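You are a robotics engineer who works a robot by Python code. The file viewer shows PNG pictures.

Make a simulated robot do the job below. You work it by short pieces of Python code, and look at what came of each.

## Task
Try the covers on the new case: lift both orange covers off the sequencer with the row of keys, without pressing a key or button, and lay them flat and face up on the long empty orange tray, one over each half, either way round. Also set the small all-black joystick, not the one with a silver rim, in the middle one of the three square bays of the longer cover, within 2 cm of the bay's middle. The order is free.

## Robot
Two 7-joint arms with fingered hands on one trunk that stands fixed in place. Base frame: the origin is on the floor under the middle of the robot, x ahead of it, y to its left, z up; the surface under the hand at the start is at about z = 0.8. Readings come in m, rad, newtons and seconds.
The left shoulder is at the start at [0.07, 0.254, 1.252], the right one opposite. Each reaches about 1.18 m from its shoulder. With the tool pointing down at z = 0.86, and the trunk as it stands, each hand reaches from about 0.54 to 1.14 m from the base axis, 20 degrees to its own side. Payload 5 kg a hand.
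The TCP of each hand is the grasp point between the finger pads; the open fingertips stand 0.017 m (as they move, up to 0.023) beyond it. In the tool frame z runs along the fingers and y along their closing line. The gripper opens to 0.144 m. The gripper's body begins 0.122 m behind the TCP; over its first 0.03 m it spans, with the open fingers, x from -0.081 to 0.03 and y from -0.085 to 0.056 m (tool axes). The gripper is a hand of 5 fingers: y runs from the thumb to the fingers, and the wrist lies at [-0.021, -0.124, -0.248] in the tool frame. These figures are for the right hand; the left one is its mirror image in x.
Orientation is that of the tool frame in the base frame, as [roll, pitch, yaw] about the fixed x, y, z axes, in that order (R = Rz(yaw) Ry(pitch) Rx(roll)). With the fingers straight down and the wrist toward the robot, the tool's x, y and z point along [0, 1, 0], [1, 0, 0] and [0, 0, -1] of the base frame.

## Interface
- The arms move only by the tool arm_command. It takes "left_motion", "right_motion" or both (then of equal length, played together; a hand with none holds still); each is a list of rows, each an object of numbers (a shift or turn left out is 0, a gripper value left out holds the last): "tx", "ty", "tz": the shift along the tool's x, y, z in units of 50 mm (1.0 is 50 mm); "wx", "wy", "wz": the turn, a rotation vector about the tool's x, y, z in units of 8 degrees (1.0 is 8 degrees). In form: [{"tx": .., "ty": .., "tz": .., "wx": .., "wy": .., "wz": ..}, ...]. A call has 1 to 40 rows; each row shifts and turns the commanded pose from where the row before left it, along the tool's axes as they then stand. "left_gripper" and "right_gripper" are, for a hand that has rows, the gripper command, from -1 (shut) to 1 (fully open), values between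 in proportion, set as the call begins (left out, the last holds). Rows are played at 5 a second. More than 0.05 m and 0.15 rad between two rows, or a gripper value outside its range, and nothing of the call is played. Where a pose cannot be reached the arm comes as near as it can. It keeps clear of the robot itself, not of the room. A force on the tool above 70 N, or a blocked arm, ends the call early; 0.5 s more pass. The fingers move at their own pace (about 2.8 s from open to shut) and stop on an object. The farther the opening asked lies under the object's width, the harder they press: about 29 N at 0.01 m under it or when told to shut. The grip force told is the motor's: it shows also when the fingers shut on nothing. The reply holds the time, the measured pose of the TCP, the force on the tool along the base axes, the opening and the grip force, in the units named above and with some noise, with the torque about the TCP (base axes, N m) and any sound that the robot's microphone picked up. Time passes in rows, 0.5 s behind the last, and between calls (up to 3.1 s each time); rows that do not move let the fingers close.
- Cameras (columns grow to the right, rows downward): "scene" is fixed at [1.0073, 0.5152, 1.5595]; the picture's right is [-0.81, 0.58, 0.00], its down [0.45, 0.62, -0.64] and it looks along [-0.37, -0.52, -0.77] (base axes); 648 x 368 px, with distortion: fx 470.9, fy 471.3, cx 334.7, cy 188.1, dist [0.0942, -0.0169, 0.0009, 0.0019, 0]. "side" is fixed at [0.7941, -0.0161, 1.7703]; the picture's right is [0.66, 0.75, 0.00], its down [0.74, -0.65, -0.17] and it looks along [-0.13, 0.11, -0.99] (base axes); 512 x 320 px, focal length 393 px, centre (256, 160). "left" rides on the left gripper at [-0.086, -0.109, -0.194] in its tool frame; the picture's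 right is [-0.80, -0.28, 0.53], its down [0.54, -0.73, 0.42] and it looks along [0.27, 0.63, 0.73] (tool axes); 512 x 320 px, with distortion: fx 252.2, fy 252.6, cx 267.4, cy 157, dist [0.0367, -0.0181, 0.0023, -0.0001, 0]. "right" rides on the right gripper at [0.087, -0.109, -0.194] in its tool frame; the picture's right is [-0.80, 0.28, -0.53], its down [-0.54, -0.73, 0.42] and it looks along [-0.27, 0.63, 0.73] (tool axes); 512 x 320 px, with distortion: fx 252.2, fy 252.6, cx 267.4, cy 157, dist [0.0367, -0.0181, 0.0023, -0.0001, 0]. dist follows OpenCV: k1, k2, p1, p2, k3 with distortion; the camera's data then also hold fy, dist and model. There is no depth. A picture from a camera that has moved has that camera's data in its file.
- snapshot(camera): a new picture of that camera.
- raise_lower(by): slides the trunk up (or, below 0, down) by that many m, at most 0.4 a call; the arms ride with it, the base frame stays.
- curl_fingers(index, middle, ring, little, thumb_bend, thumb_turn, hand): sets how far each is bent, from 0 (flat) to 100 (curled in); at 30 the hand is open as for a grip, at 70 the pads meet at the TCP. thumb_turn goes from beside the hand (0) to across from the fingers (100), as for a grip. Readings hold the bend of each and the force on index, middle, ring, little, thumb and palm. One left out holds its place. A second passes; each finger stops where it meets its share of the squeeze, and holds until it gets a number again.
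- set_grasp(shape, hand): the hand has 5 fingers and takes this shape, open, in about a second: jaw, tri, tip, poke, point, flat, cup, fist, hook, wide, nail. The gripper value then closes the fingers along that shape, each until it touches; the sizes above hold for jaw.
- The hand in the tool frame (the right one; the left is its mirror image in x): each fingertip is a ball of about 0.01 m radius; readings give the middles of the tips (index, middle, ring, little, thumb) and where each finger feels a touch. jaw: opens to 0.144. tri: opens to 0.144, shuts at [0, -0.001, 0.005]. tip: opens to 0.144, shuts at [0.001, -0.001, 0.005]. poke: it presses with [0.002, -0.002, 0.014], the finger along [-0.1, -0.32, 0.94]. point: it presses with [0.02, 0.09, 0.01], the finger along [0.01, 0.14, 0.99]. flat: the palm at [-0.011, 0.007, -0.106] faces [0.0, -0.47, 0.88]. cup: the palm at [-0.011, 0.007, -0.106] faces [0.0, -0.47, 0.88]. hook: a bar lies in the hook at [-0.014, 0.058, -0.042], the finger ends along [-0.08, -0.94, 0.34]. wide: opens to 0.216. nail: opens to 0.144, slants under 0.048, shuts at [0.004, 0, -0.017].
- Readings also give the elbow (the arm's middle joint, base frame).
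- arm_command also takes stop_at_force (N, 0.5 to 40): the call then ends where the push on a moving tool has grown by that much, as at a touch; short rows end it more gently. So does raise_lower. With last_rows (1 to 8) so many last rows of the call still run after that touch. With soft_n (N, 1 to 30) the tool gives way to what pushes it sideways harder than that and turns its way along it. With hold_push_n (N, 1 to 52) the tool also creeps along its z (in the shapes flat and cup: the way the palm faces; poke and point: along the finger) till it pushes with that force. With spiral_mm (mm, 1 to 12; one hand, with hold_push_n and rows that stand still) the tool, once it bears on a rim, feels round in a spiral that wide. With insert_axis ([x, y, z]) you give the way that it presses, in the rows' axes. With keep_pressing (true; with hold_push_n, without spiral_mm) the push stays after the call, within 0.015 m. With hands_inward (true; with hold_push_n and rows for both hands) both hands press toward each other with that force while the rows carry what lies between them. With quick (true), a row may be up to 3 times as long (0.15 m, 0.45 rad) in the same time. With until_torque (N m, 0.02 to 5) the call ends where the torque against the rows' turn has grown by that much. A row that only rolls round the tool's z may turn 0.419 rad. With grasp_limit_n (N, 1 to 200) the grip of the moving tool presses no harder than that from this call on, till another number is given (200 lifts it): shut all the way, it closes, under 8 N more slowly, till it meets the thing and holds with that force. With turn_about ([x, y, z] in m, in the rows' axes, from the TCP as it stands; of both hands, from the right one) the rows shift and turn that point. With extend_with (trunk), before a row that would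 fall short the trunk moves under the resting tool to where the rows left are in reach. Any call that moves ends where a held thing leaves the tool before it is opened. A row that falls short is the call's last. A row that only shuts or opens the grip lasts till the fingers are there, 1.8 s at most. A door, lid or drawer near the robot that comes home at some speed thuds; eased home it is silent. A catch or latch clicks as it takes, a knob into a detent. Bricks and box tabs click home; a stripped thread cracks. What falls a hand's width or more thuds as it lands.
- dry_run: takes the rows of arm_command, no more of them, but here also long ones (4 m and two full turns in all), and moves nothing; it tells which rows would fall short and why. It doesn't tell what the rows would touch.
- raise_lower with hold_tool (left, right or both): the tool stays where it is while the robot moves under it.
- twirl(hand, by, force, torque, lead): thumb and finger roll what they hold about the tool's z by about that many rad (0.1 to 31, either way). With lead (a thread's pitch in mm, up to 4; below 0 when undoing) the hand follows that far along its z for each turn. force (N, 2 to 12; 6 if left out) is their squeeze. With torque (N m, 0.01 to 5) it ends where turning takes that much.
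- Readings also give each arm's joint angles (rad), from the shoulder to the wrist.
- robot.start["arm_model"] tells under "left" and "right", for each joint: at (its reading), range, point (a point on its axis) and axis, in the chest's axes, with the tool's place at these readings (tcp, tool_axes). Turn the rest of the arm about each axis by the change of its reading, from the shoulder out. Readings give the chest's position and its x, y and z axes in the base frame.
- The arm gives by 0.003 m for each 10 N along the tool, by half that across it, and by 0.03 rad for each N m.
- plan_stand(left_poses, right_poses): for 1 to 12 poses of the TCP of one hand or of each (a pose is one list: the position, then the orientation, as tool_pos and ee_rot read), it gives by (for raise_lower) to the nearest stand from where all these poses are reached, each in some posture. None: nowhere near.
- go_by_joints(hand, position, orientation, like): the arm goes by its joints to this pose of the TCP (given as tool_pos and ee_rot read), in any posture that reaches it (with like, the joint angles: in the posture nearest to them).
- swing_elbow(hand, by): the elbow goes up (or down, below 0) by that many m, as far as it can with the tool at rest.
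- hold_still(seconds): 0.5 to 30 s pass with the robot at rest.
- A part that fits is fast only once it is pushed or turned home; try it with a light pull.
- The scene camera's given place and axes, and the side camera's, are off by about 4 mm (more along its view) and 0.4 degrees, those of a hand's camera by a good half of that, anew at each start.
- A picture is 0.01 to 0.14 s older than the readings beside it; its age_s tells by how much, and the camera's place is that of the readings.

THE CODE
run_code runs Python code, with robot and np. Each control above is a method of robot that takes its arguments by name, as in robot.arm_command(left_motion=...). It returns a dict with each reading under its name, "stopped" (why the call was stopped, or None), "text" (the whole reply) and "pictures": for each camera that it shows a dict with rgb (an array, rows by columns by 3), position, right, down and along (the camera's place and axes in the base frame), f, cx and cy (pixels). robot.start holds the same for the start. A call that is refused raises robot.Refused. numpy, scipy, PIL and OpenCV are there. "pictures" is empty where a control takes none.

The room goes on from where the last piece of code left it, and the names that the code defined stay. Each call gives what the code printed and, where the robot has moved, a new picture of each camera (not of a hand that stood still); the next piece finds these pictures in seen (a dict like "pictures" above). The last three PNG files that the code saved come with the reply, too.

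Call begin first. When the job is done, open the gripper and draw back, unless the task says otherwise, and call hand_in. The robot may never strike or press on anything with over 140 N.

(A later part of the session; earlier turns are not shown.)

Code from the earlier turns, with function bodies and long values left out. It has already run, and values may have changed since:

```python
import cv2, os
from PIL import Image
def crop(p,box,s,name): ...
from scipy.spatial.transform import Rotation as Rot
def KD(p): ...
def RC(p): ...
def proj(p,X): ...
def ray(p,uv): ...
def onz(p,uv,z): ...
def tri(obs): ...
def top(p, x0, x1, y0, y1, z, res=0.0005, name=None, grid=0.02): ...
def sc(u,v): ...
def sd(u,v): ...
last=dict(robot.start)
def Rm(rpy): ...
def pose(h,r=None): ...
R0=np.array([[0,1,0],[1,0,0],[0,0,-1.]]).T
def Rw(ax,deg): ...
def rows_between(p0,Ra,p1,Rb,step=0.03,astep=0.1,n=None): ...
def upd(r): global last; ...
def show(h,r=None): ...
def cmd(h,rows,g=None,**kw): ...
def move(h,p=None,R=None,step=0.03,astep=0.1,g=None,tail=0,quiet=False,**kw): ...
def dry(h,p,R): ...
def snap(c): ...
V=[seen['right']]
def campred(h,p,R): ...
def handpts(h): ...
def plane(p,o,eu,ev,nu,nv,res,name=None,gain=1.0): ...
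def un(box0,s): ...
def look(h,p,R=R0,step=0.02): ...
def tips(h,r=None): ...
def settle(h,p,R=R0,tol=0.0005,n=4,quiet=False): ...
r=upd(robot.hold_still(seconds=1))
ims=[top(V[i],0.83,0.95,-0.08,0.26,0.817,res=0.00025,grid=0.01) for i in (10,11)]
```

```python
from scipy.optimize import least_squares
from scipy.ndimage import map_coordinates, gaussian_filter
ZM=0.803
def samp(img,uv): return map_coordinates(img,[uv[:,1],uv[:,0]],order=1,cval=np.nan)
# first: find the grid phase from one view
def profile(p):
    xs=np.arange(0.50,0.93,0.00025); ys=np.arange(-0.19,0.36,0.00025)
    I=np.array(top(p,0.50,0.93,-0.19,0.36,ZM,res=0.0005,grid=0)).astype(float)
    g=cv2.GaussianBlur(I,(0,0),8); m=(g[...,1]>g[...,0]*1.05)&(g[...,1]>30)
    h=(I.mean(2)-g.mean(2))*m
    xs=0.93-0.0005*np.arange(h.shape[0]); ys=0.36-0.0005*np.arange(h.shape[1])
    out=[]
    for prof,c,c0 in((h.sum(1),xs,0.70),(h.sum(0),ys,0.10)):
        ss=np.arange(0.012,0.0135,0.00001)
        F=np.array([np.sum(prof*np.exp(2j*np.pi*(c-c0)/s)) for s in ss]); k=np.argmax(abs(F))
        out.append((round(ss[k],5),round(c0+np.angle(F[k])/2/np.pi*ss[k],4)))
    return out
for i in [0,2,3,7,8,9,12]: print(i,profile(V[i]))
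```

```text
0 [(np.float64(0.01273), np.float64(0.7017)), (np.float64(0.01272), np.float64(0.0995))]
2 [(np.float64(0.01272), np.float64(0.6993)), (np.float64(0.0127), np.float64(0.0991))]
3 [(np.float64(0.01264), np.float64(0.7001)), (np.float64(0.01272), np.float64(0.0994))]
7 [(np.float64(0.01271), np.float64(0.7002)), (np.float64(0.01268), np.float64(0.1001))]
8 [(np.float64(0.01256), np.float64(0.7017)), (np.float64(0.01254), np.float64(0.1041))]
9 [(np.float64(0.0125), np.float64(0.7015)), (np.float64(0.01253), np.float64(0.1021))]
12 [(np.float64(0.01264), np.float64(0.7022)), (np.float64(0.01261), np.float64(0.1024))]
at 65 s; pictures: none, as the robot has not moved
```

```python
GS=0.0127;GX=0.7005;GY=0.1005
def perturb(p,x):
    q=dict(p);Rr=Rot.from_rotvec(x[3:]).as_matrix();R=RC(p)
    q['position']=p['position']+x[:3]
    q['right'],q['down'],q['along']=Rr@R[0],Rr@R[1],Rr@R[2]
    return q
def refine(p,iters=3,verbose=True,win0=0.005):
    rgb=p['rgb'].astype(float);gray=gaussian_filter(rgb.mean(2),0.5)
    H,W=gray.shape
    green=((rgb[...,1]>rgb[...,0]*0.98)&(rgb[...,1]>rgb[...,2]*1.1)).astype(float)
    orange=(rgb[...,0]>rgb[...,1]*1.3).astype(float)
    ii,jj=np.meshgrid(np.arange(-15,18),np.arange(-23,24))
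    base=[];nrm=[]
    for fr in (0.35,0.65):
        base.append(np.stack([GX+GS*ii.ravel(),GY+GS*(jj.ravel()+fr),np.full(ii.size,ZM)],1));nrm.append(np.tile([1.,0,0],(ii.size,1)))
        base.append(np.stack([GX+GS*(ii.ravel()+fr),GY+GS*jj.ravel(),np.full(ii.size,ZM)],1));nrm.append(np.tile([0,1.,0],(ii.size,1)))
    base=np.vstack(base);nrm=np.vstack(nrm);x=np.zeros(6)
    for it in range(iters):
        q=perturb(p,x);win=win0 if it==0 else 0.0035
        ts=np.linspace(-win,win,41)
        X=base[:,None]+ts[None,:,None]*nrm[:,None]
        uv=proj(q,X.reshape(-1,3)); ok=((uv[:,0]>2)&(uv[:,0]<W-3)&(uv[:,1]>2)&(uv[:,1]<H-3)).reshape(-1,41).all(1)
        uv=uv.reshape(-1,41,2)[ok];B=base[ok];N=nrm[ok]
        g=samp(gray,uv.reshape(-1,2)).reshape(-1,41);gm=samp(green,uv.reshape(-1,2)).reshape(-1,41);om=samp(orange,uv.reshape(-1,2)).reshape(-1,41)
        k=g.argmax(1);ends=np.maximum(g[:,:3].mean(1),g[:,-3:].mean(1));pk=g.max(1)
        ln=np.linalg.norm(uv[:,0]-uv[:,-1],axis=1)/(2*win)*0.001
        good=(gm.mean(1)>0.6)&(om.max(1)<0.2)&(pk>ends*1.25+5)&(k>4)&(k<36)&(ln>0.45)
        w=np.clip(g-(ends+0.4*(pk-ends))[:,None],0,None);t=(w*ts).sum(1)/np.maximum(w.sum(1),1e-9)
        B,N,t,ln=B[good],N[good],t[good],ln[good]
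        obs=proj(q,B+t[:,None]*N)
        T=np.cross(N,[0,0,1.]);d=proj(q,B+0.001*T)-proj(q,B);n2=np.stack([-d[:,1],d[:,0]],1);n2/=np.linalg.norm(n2,axis=1)[:,None]
        f=lambda x:np.concatenate([((proj(perturb(p,x),B)-obs)*n2).sum(1),x[:3]/0.004*0.2,x[3:]/0.01*0.2])
        s=least_squares(f,x,loss='soft_l1',f_scale=0.2,x_scale=0.001);x=s.x
    q=perturb(p,x);q['dx']=x
    if verbose:print('n',len(B),'med px',np.round(np.median(abs(s.fun)),3),'dpos mm',(x[:3]*1000).round(1),'drot mrad',(x[3:]*1000).round(1))
    return q
Q=[]
for i,p in enumerate(V):
    print(i,end=' ');Q.append(refine(p))
```

```text
0 n 1410 med px 0.068 dpos mm [-0.1  0.1 -0.6] drot mrad [ 2.9  1.8 -0.5]
1 n 180 med px 0.08 dpos mm [-0.1 -0.   0.5] drot mrad [2.5 2.7 0.9]
2 n 936 med px 0.068 dpos mm [ 1.7  0.2 -0.2] drot mrad [ 3.9  1.3 -0.1]
3 n 1277 med px 0.068 dpos mm [ 1.2 -0.8  0.7] drot mrad [ 5.1  2.4 -0.3]
4 n 800 med px 0.066 dpos mm [ 0.1 -0.5  0.2] drot mrad [ 3.   1.9 -0.2]
5 n 482 med px 0.066 dpos mm [ 1.1 -0.3 -1.3] drot mrad [2.5 4.2 0.1]
6 n 387 med px 0.053 dpos mm [ 1.7 -0.6 -0.3] drot mrad [4.  1.8 0.8]
7 n 1273 med px 0.063 dpos mm [ 0.8 -0.5  0.4] drot mrad [ 2.9  1.8 -1.3]
8 n 999 med px 0.063 dpos mm [-1.7 -1.4  3.4] drot mrad [-3.3  1.9  0.5]
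9 n 832 med px 0.065 dpos mm [-1.8  0.2  3.9] drot mrad [-3.6  1.3  0.4]
10 n 421 med px 0.062 dpos mm [-1.5 -0.1  3.1] drot mrad [-4.4  3.2  1.8]
11 n 442 med px 0.069 dpos mm [-1.8  0.1  3.8] drot mrad [-0.4  3.2  0.3]
12 n 1097 med px 0.068 dpos mm [-1.7 -1.3  2.4] drot mrad [-2.   2.9 -1.8]
at 65 s; pictures: none, as the robot has not moved
```

```python
ims=[top(Q[i],0.65,0.755,-0.08,0.26,0.825,res=0.00025,grid=0.01) for i in (2,3,9,12)]
Image.fromarray(np.vstack(ims)).save('a.png')
ims=[top(Q[i],0.838,0.943,-0.08,0.26,0.817,res=0.00025,grid=0.01) for i in (6,5,10,11)]
Image.fromarray(np.vstack(ims)).save('b.png')
```

```text
at 65 s; pictures: a.png, b.png
```

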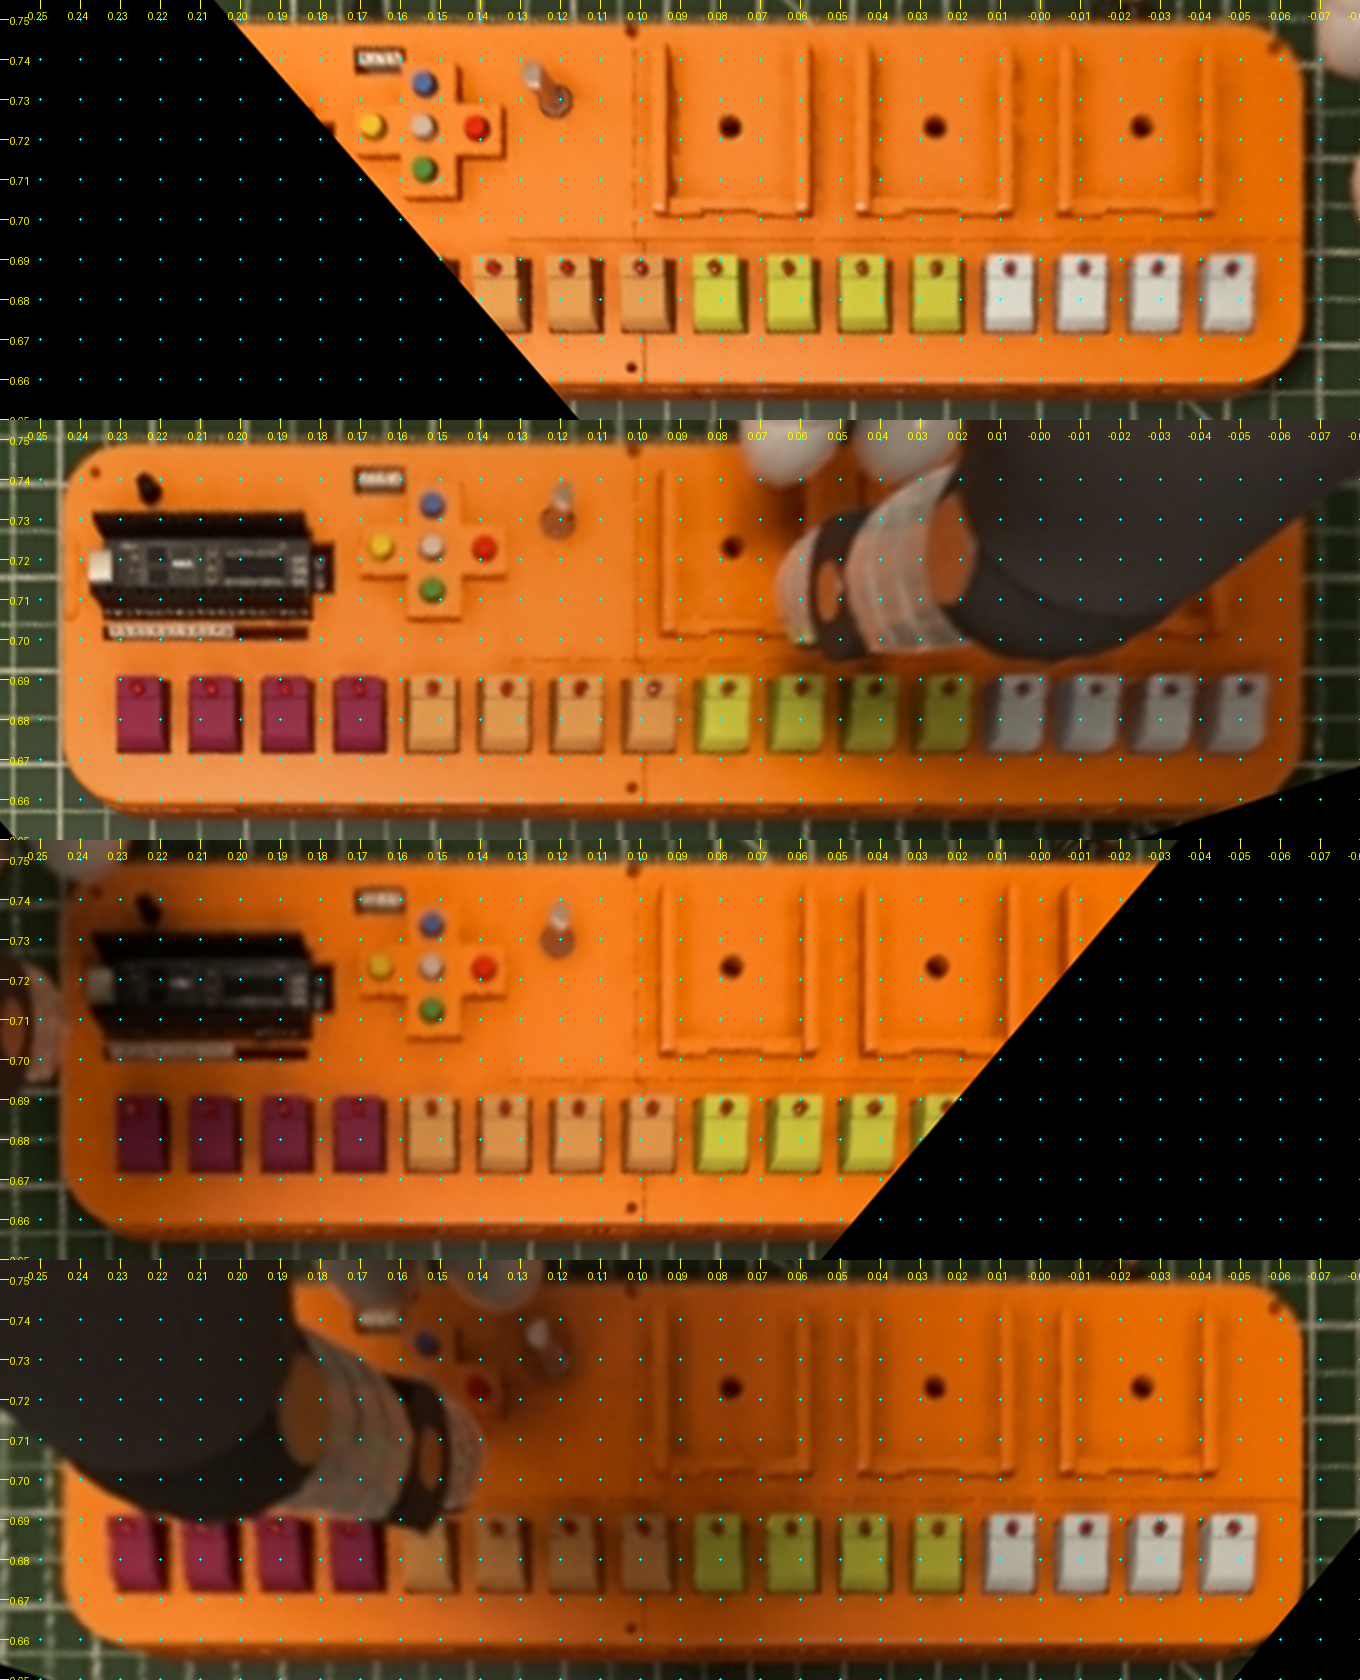

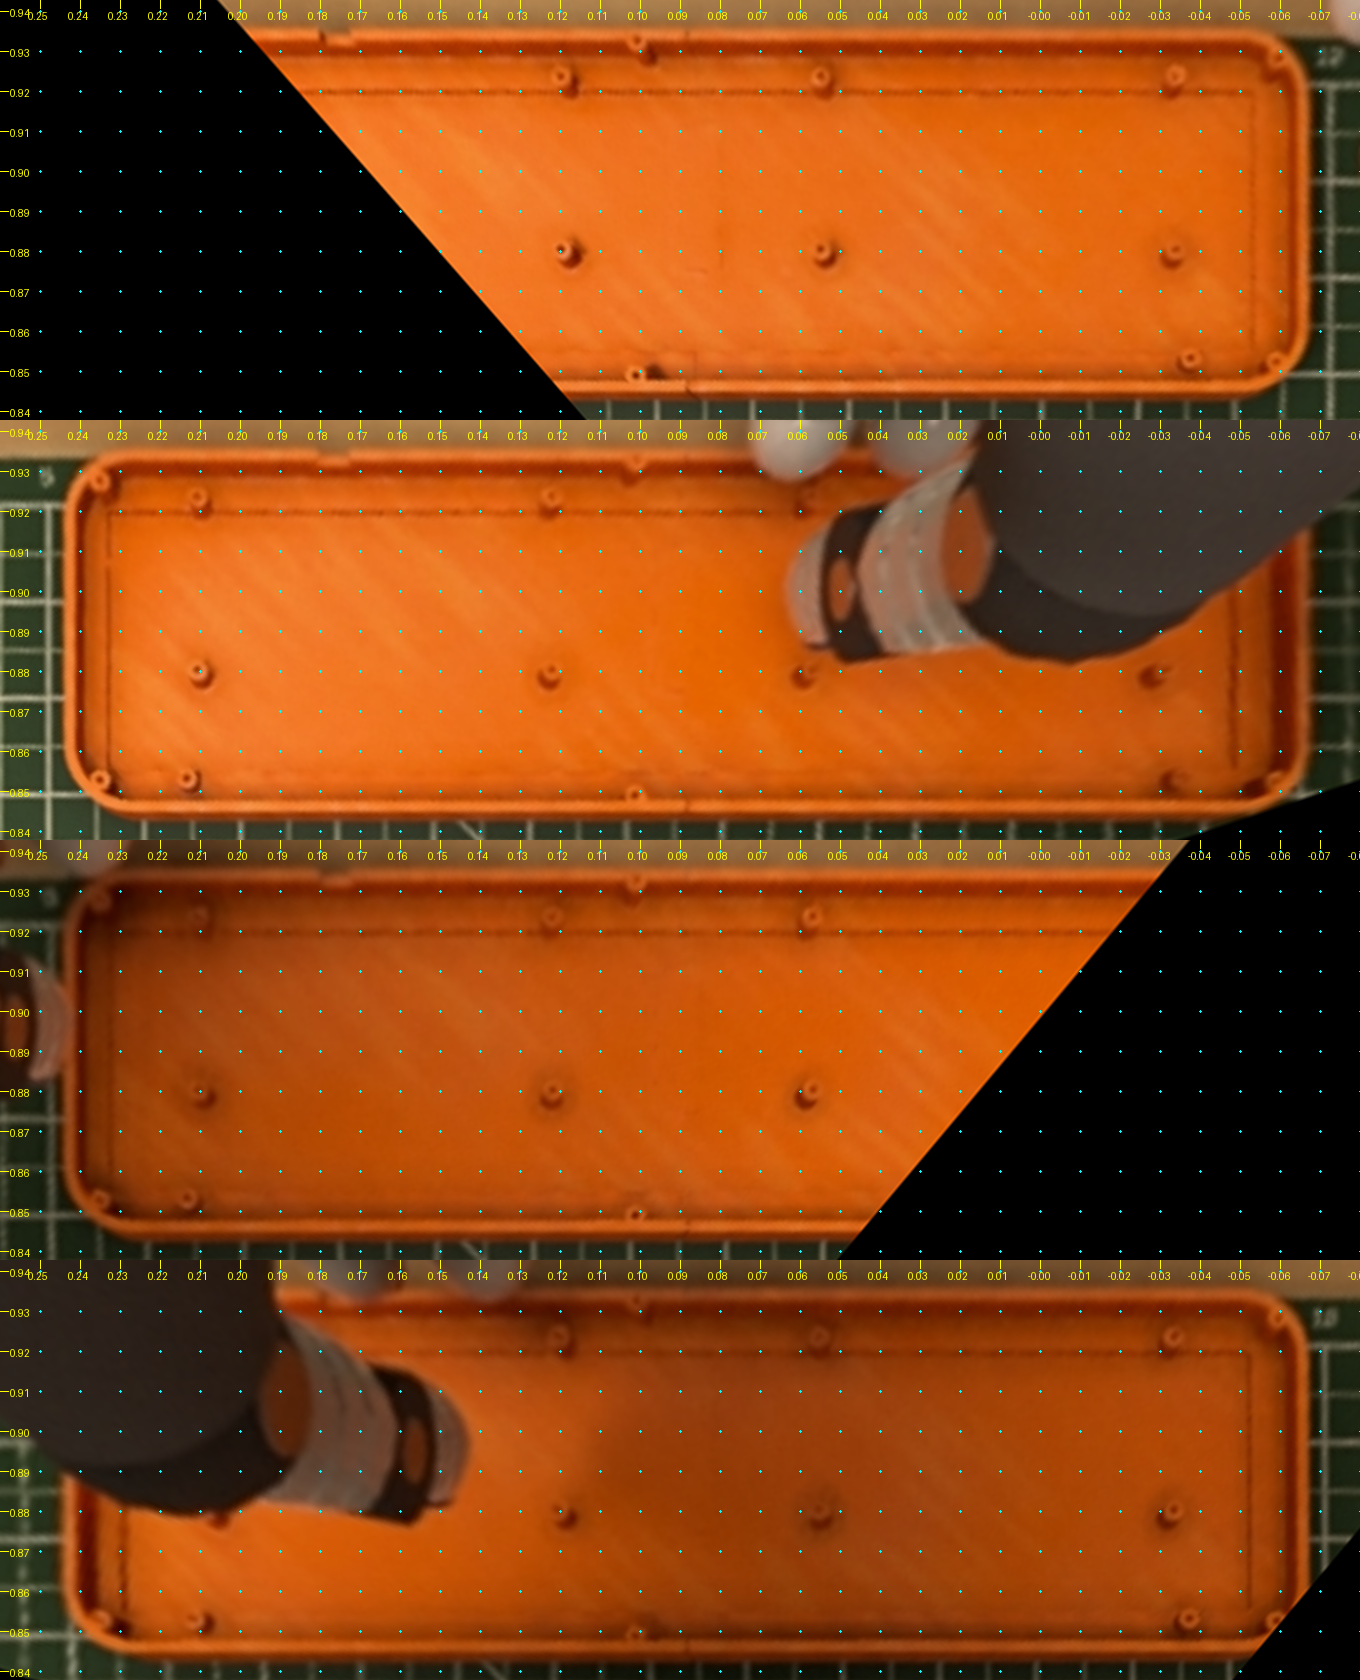

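```python
move('left',[0.704,0.176,0.885],R0,g=0.55,tail=6)
settle('left',[0.704,0.176,0.86])
print(tips('left').round(4))
move('left',[0.704,0.176,0.84],R0,step=0.005,stop_at_force=3)
settle('left',[0.704,0.176,0.84])
print(tips('left').round(4))
p=snap('left');q=refine(p)
crop(p,(150,60,450,320),4,'a.png')
crop(snap('scene'),(270,170,450,330),6,'b.png')
```

```text
left t 66.5 pos [0.7073 0.177  0.8856] rpy [-3.136e+00  3.000e-03  1.570e+00] F [-0.6, -0.8, -0.5] op 0.1126 gf 0.1 ff [0.0, 0.0, 0.1, 0.0, 0.0, 0.0] stop None
left t 69.9 pos [0.7039 0.1749 0.8616] rpy [-3.141 -0.004  1.57 ] F [0.3, 0.7, -0.5] op 0.1128 gf 0.0 ff [0.0, 0.1, 0.0, 0.1, 0.1, 0.0] stop None
[[0.7685 0.1627 0.8551]
 [0.7689 0.1869 0.857 ]
 [0.6939 0.2098 0.9392]
 [0.6925 0.2254 0.9495]
 [0.6372 0.175  0.8563]]
left t 71.4 pos [0.7044 0.1765 0.8381] rpy [ 3.139e+00 -1.000e-03  1.572e+00] F [-0.2, 1.2, -0.1] op 0.1128 gf 0.0 ff [0.0, 0.0, 0.1, 0.0, 0.1, 0.0] stop None
left t 74.1 pos [0.7044 0.1766 0.8413] rpy [-3.141  0.     1.572] F [-0.5, -0.9, -0.4] op 0.1128 gf 0.0 ff [0.0, 0.0, 0.0, 0.1, 0.0, 0.1] stop None
[[0.769  0.1645 0.8349]
 [0.7694 0.1887 0.8367]
 [0.6943 0.2118 0.9188]
 [0.6929 0.2274 0.929 ]
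 [0.6377 0.1765 0.836 ]]
n 751 med px 0.071 dpos mm [-3.5  0.   3. ] drot mrad [-2.2  1.3  0.3]
at 74 s; pictures: scene, left, side, a.png, b.png
```

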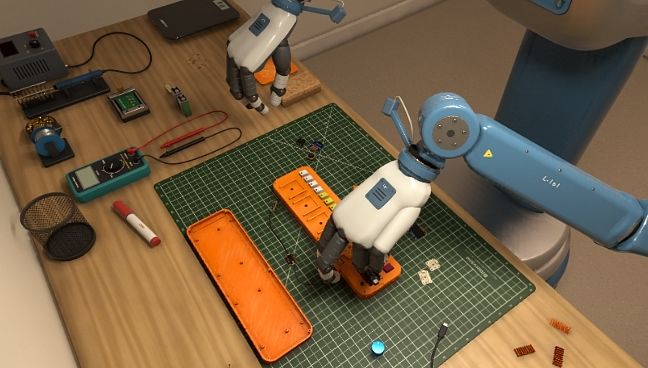

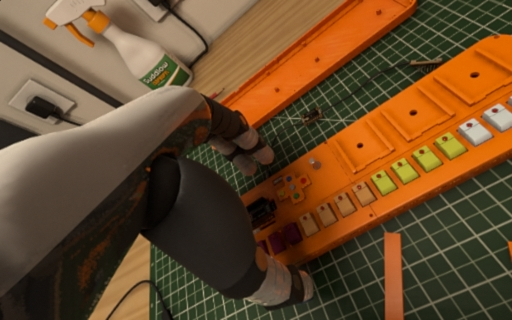

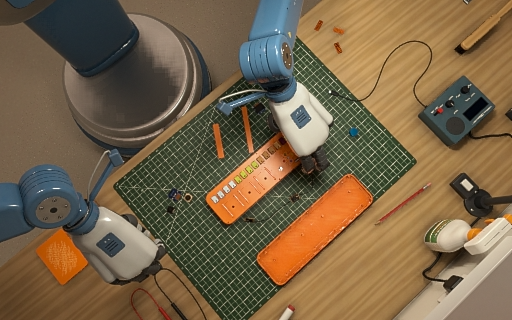

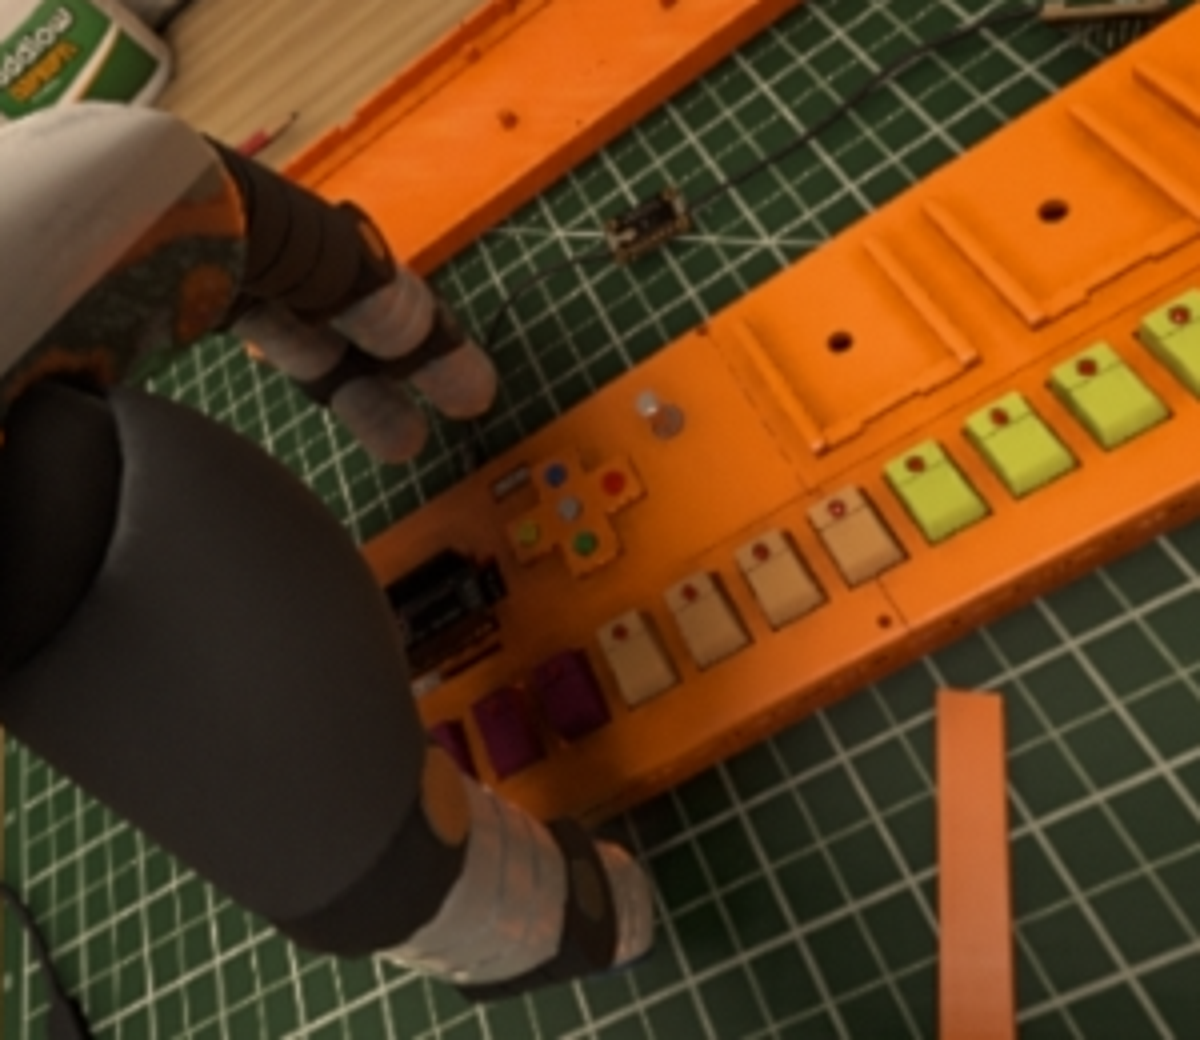

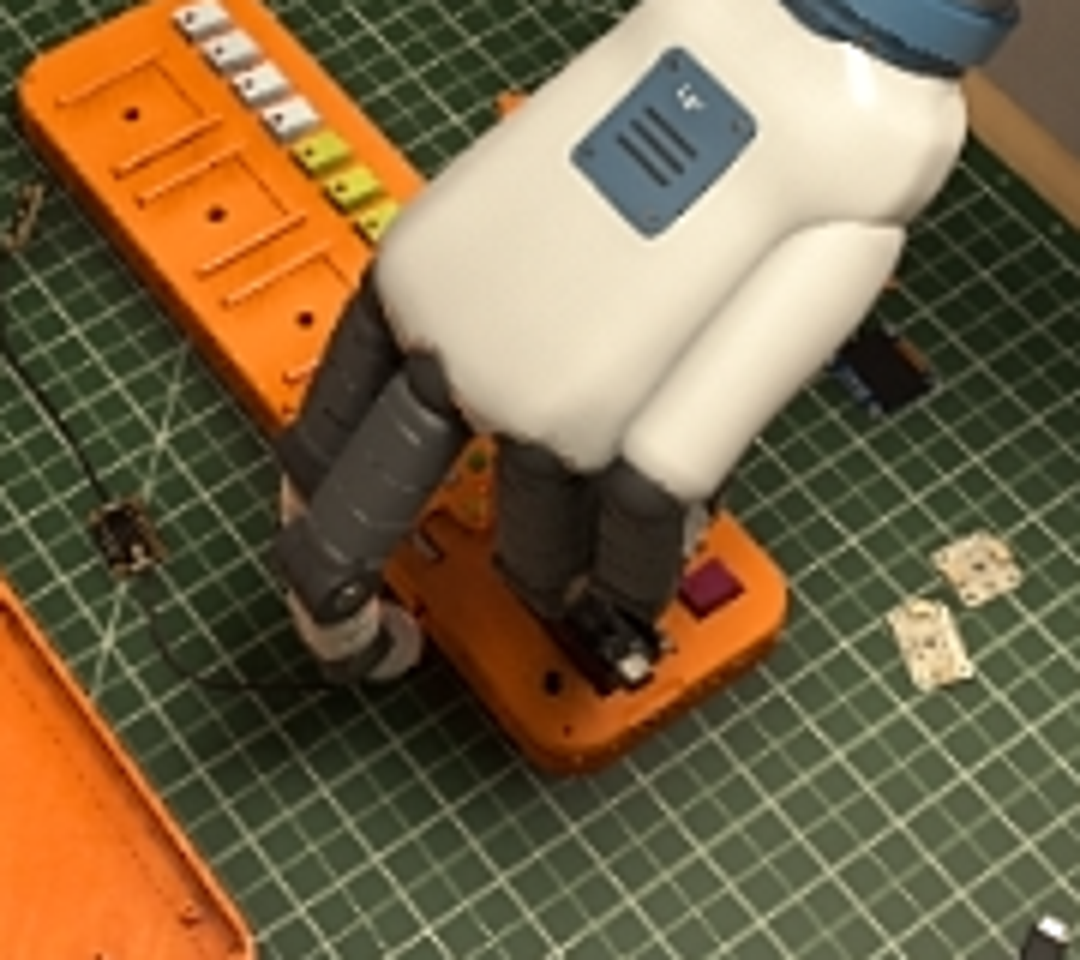

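```python
def shift(h,d,n=1,tail=1,rv=(0,0,0),**kw):
    p0,Ra=pose(h); t=Ra.T@np.array(d,float)/n/0.05; w=Ra.T@np.array(rv,float)/n/np.radians(8)
    return cmd(h,[dict(tx=float(t[0]),ty=float(t[1]),tz=float(t[2]),wx=float(w[0]),wy=float(w[1]),wz=float(w[2]))]*n+[dict(tx=0)]*tail,**kw)
def creep(h,p,R=R0,tol=0.0006,n=8,gain=0.5,verbose=False):
    for i in range(n):
        p0,Ra=pose(h); e=np.array(p)-p0; rv=Rot.from_matrix(R@Ra.T).as_rotvec()
        if verbose: print('  e',(e*1000).round(1),(rv*1000).round(1))
        if abs(e).max()<tol and abs(rv).max()<0.005: break
        r=shift(h,e*gain,rv=rv*gain,n=max(1,int(np.linalg.norm(e)/0.004)))
        if r['stopped']: print('STOP',r['stopped']);break
    show(h)
shift('left',[0,0,-0.009],n=4,stop_at_force=3);show('left')
creep('left',[0.7045,0.176,0.8275],verbose=True)
print(tips('left').round(4))
p=snap('left');q=refine(p)
crop(p,(150,60,450,320),4,'a.png')
```

```text
left t 75.3 pos [0.7041 0.1771 0.8316] rpy [-3.139e+00 -2.000e-03  1.572e+00] F [-0.5, -0.4, 0.8] op 0.1128 gf 0.1 ff [0.1, 0.1, 0.1, 0.0, 0.1, 0.0] stop None
  e [ 0.4 -1.1 -4.1] [-2.  -2.6 -1.2]
  e [ 1.4 -0.2 -2.8] [-2.  -2.6 -1.2]
  e [-1.6  1.  -0.1] [ 4.   4.6 -0.2]
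  e [-1.4  0.5 -1.5] [ 4.   4.6 -0.2]
  e [ 0.1  1.4 -1.4] [-1.  -0.6 -0.2]
  e [ 0.4 -0.2  0.8] [-1.  -0.6 -0.2]
  e [ 1.2 -0.6  0.2] [-1.  -0.6 -0.2]
  e [-2.1  0.8 -0.6] [-1.  -0.6 -0.2]
left t 79.5 pos [0.7032 0.1759 0.8293] rpy [-3.141e+00 -1.000e-03  1.571e+00] F [-0.3, -0.1, 0.0] op 0.1128 gf 0.0 ff [0.1, 0.1, 0.1, 0.0, 0.1, 0.1] stop None
[[0.7678 0.1637 0.8228]
 [0.7682 0.1879 0.8247]
 [0.6931 0.211  0.9068]
 [0.6917 0.2266 0.9171]
 [0.6365 0.1759 0.824 ]]
n 721 med px 0.074 dpos mm [-2.4 -0.6  3.7] drot mrad [-2.9  2.7  0.5]
at 80 s; pictures: scene, left, side, a.png
```

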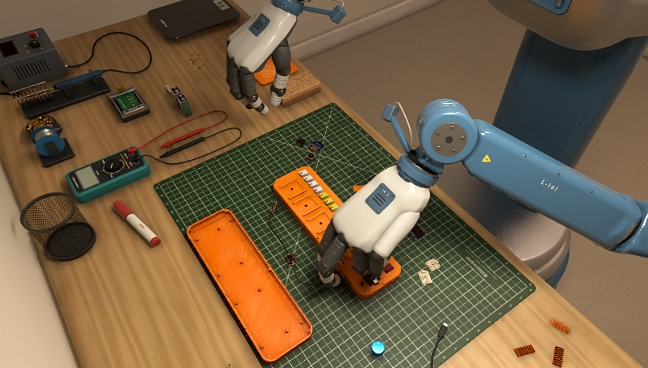

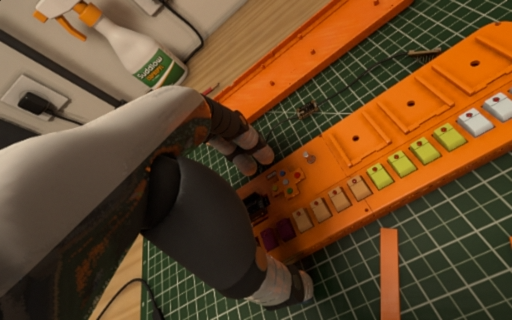

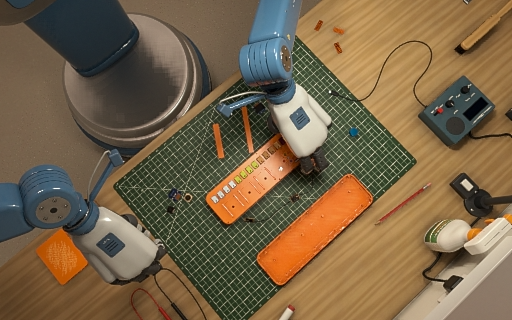

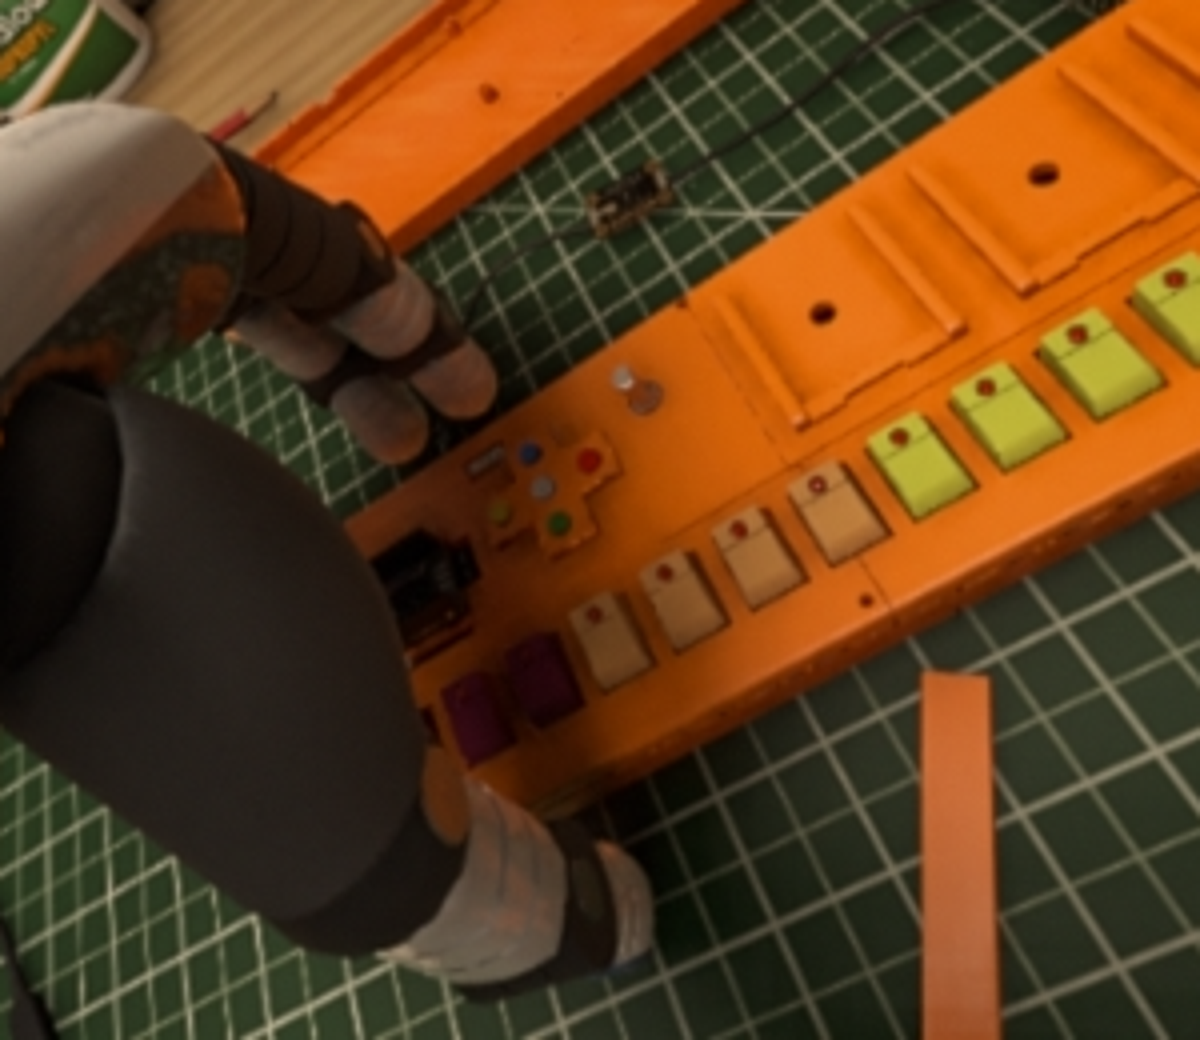

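```python
def Tm(p,R):
    T=np.eye(4);T[:3,:3]=R;T[:3,3]=p;return T
def Tc(c): return Tm(c['position'],RC(c).T)
inv=np.linalg.inv
def meanT(Ts): return Tm(np.mean([T[:3,3] for T in Ts],0),Rot.from_matrix([T[:3,:3] for T in Ts]).mean().as_matrix())
Nn={h:meanT([inv(Tm(*pose(h,robot.start)))@Tc(robot.start['pictures'][h])]) for h in('left','right')}
print(Nn['left'][:3,3],Nn['right'][:3,3])
ES={'right':[inv(Tc(V[i]))@Tc(Q[i]) for i in (0,2,3,4,5,6,7)],'left':[inv(Tc(V[i]))@Tc(Q[i]) for i in (8,9,10,11,12)]+[inv(Tc(p))@Tc(q)]}
def vis(h,add=True,pr=True):
    global cp,cq
    cp=snap(h);cq=refine(cp,verbose=False)
    T=Tc(cq)@inv(meanT(ES[h]))@inv(Nn[h])
    if add: ES[h].append(inv(Tc(cp))@Tc(cq))
    Tr=Tc(cp)@inv(Nn[h])
    if pr: print('vis',T[:3,3].round(4),(Rot.from_matrix(T[:3,:3]@R0.T).as_rotvec()*1000).round(1),'| read',Tr[:3,3].round(4),(Rot.from_matrix(Tr[:3,:3]@R0.T).as_rotvec()*1000).round(1))
    return T[:3,3],T[:3,:3]
vis('left',add=False);vis('left',add=False)
for i in range(2):
    shift('left',[0,0,-0.0005]);vis('left')
```

```text
[-0.08599223 -0.1090467  -0.1945215 ] [ 0.08653811 -0.10911016 -0.193122  ]
vis [0.7032 0.1756 0.8275] [ 1.7  1.6 -0.6] | read [0.7038 0.1757 0.8272] [ 1.9  1.4 -0.8]
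vis [0.7032 0.1756 0.8275] [ 1.7  1.6 -0.6] | read [0.7038 0.1757 0.8272] [ 1.9  1.4 -0.8]
vis [0.7031 0.1759 0.8273] [ 1.6  2.1 -0.4] | read [0.7041 0.1757 0.8269] [ 1.8  2.4 -0.9]
vis [0.7035 0.1764 0.8261] [ 1.5  2.4 -0.4] | read [0.7045 0.176  0.8257] [ 2.7  2.1 -1.1]
at 81 s; pictures: scene, side
```

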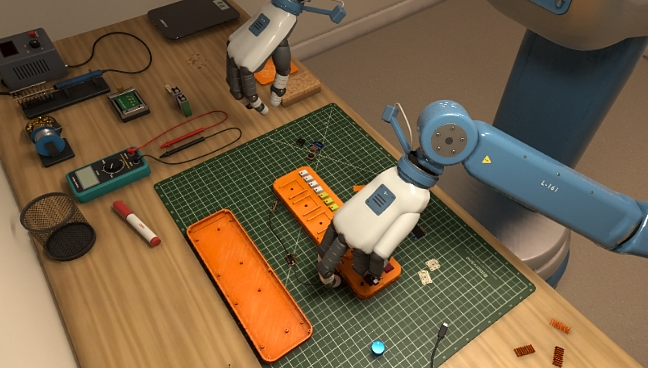

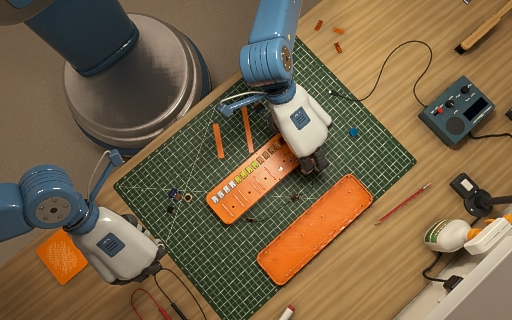

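```python
Nn['left'][:3,3]=[-0.0863,-0.109,-0.194];Nn['right'][:3,3]=[0.0867,-0.109,-0.194]
shift('left',[0.0003,0,0.0009]);vis('left')
r=cmd('left',[dict(tx=0)]*12,g=0.0,grasp_limit_n=6);show('left');print(r['left_touch'],r['left_fingertips'])
r=upd(robot.hold_still(seconds=1));show('left');print(r['left_touch'])
gL=vis('left');gLq=cq
crop(cp,(150,60,450,320),4,'a.png')
```

```text
vis [0.7042 0.1765 0.8271] [ 1.7  2.1 -0.5] | read [0.7039 0.1764 0.8277] [1.1 2.5 2.2]
left t 84.4 pos [0.7057 0.1772 0.8284] rpy [-3.141e+00 -1.000e-03  1.571e+00] F [0.1, 0.2, -0.3] op 0.0868 gf 5.9 ff [2.8, 2.5, 0.1, 0.0, 4.8, 0.0] stop None
[[-0.0131, 0.0438, 0.0055], [0.012, 0.0431, 0.0058], None, None, [0.0005, -0.0473, 0.0043]] [[-0.0127, 0.0518, 0.0067], [0.0116, 0.0521, 0.0057], [0.0363, -0.0061, -0.0934], [0.0516, -0.0084, -0.1], [-0.0002, -0.0557, 0.005]]
left t 85.4 pos [0.7057 0.1772 0.8284] rpy [-3.141e+00 -1.000e-03  1.571e+00] F [0.0, -0.1, 0.4] op 0.0868 gf 6.4 ff [2.7, 2.7, 0.1, 0.1, 5.0, 0.1] stop None
[[-0.0122, 0.044, 0.0065], [0.0121, 0.0437, 0.0058], None, None, [-0.0008, -0.0468, 0.0036]]
vis [0.7046 0.1763 0.8276] [1.7 1.9 0. ] | read [0.704  0.1763 0.8278] [1.2 2.  2.4]
at 85 s; pictures: scene, left, side, a.png
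```

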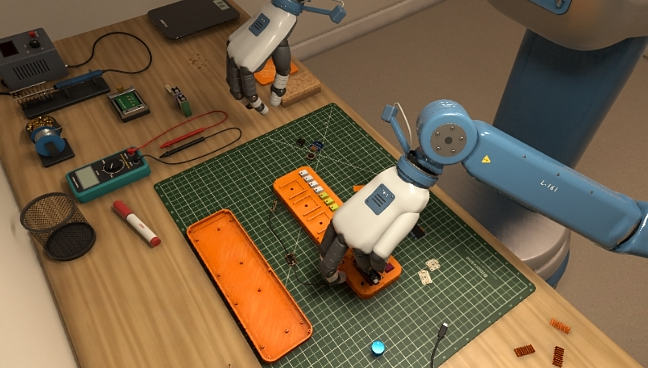

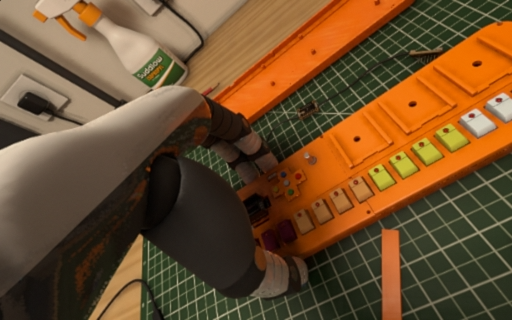

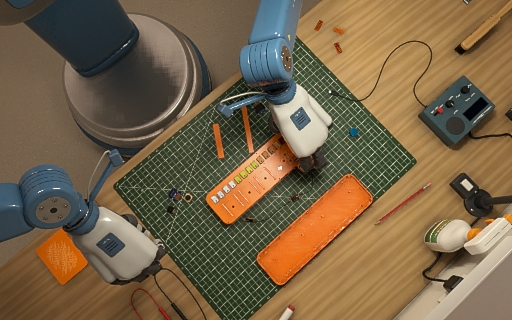

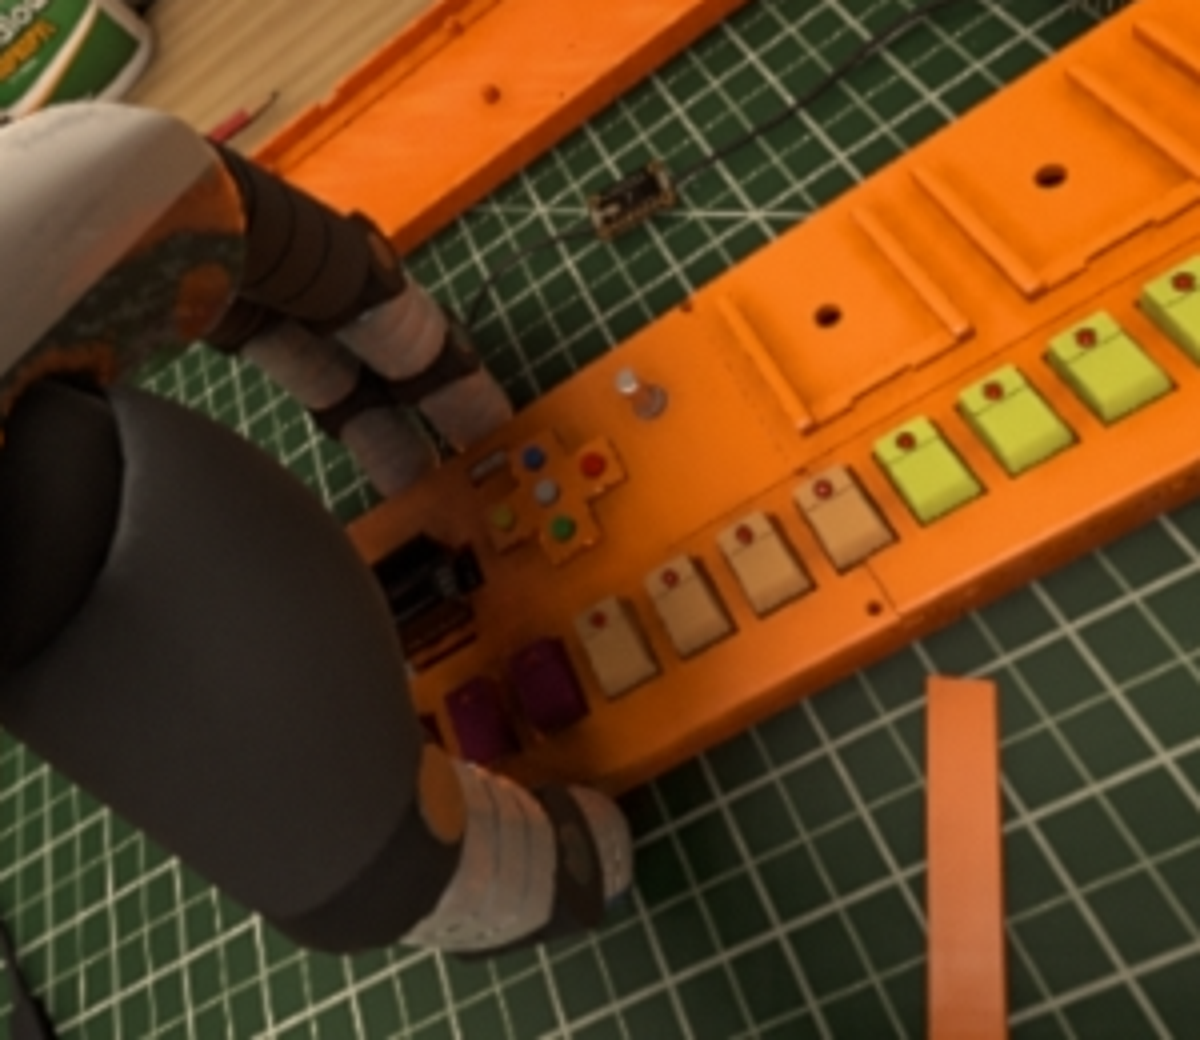

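```python
r=shift('left',[0,0,0.005],n=5,tail=3,stop_at_force=4);show('left');print(r['left_touch'])
vis('left')
crop(cp,(150,60,450,320),4,'a.png')
crop(snap('scene'),(270,170,450,330),6,'b.png')
```

```text
left t 87.2 pos [0.7044 0.1759 0.8321] rpy [-3.141e+00 -1.000e-03  1.571e+00] F [0.4, 0.2, 0.0] op 0.0868 gf 6.2 ff [2.8, 2.6, 0.0, 0.1, 4.9, 0.1] stop None
[[-0.0131, 0.0444, 0.0059], [0.0121, 0.0439, 0.0063], None, None, [-0.0005, -0.0467, 0.0044]]
vis [0.7043 0.1762 0.8317] [1.6 2.2 0.6] | read [0.7048 0.1758 0.8311] [2.  2.5 0.9]
at 87 s; pictures: scene, left, side, a.png, b.png
```

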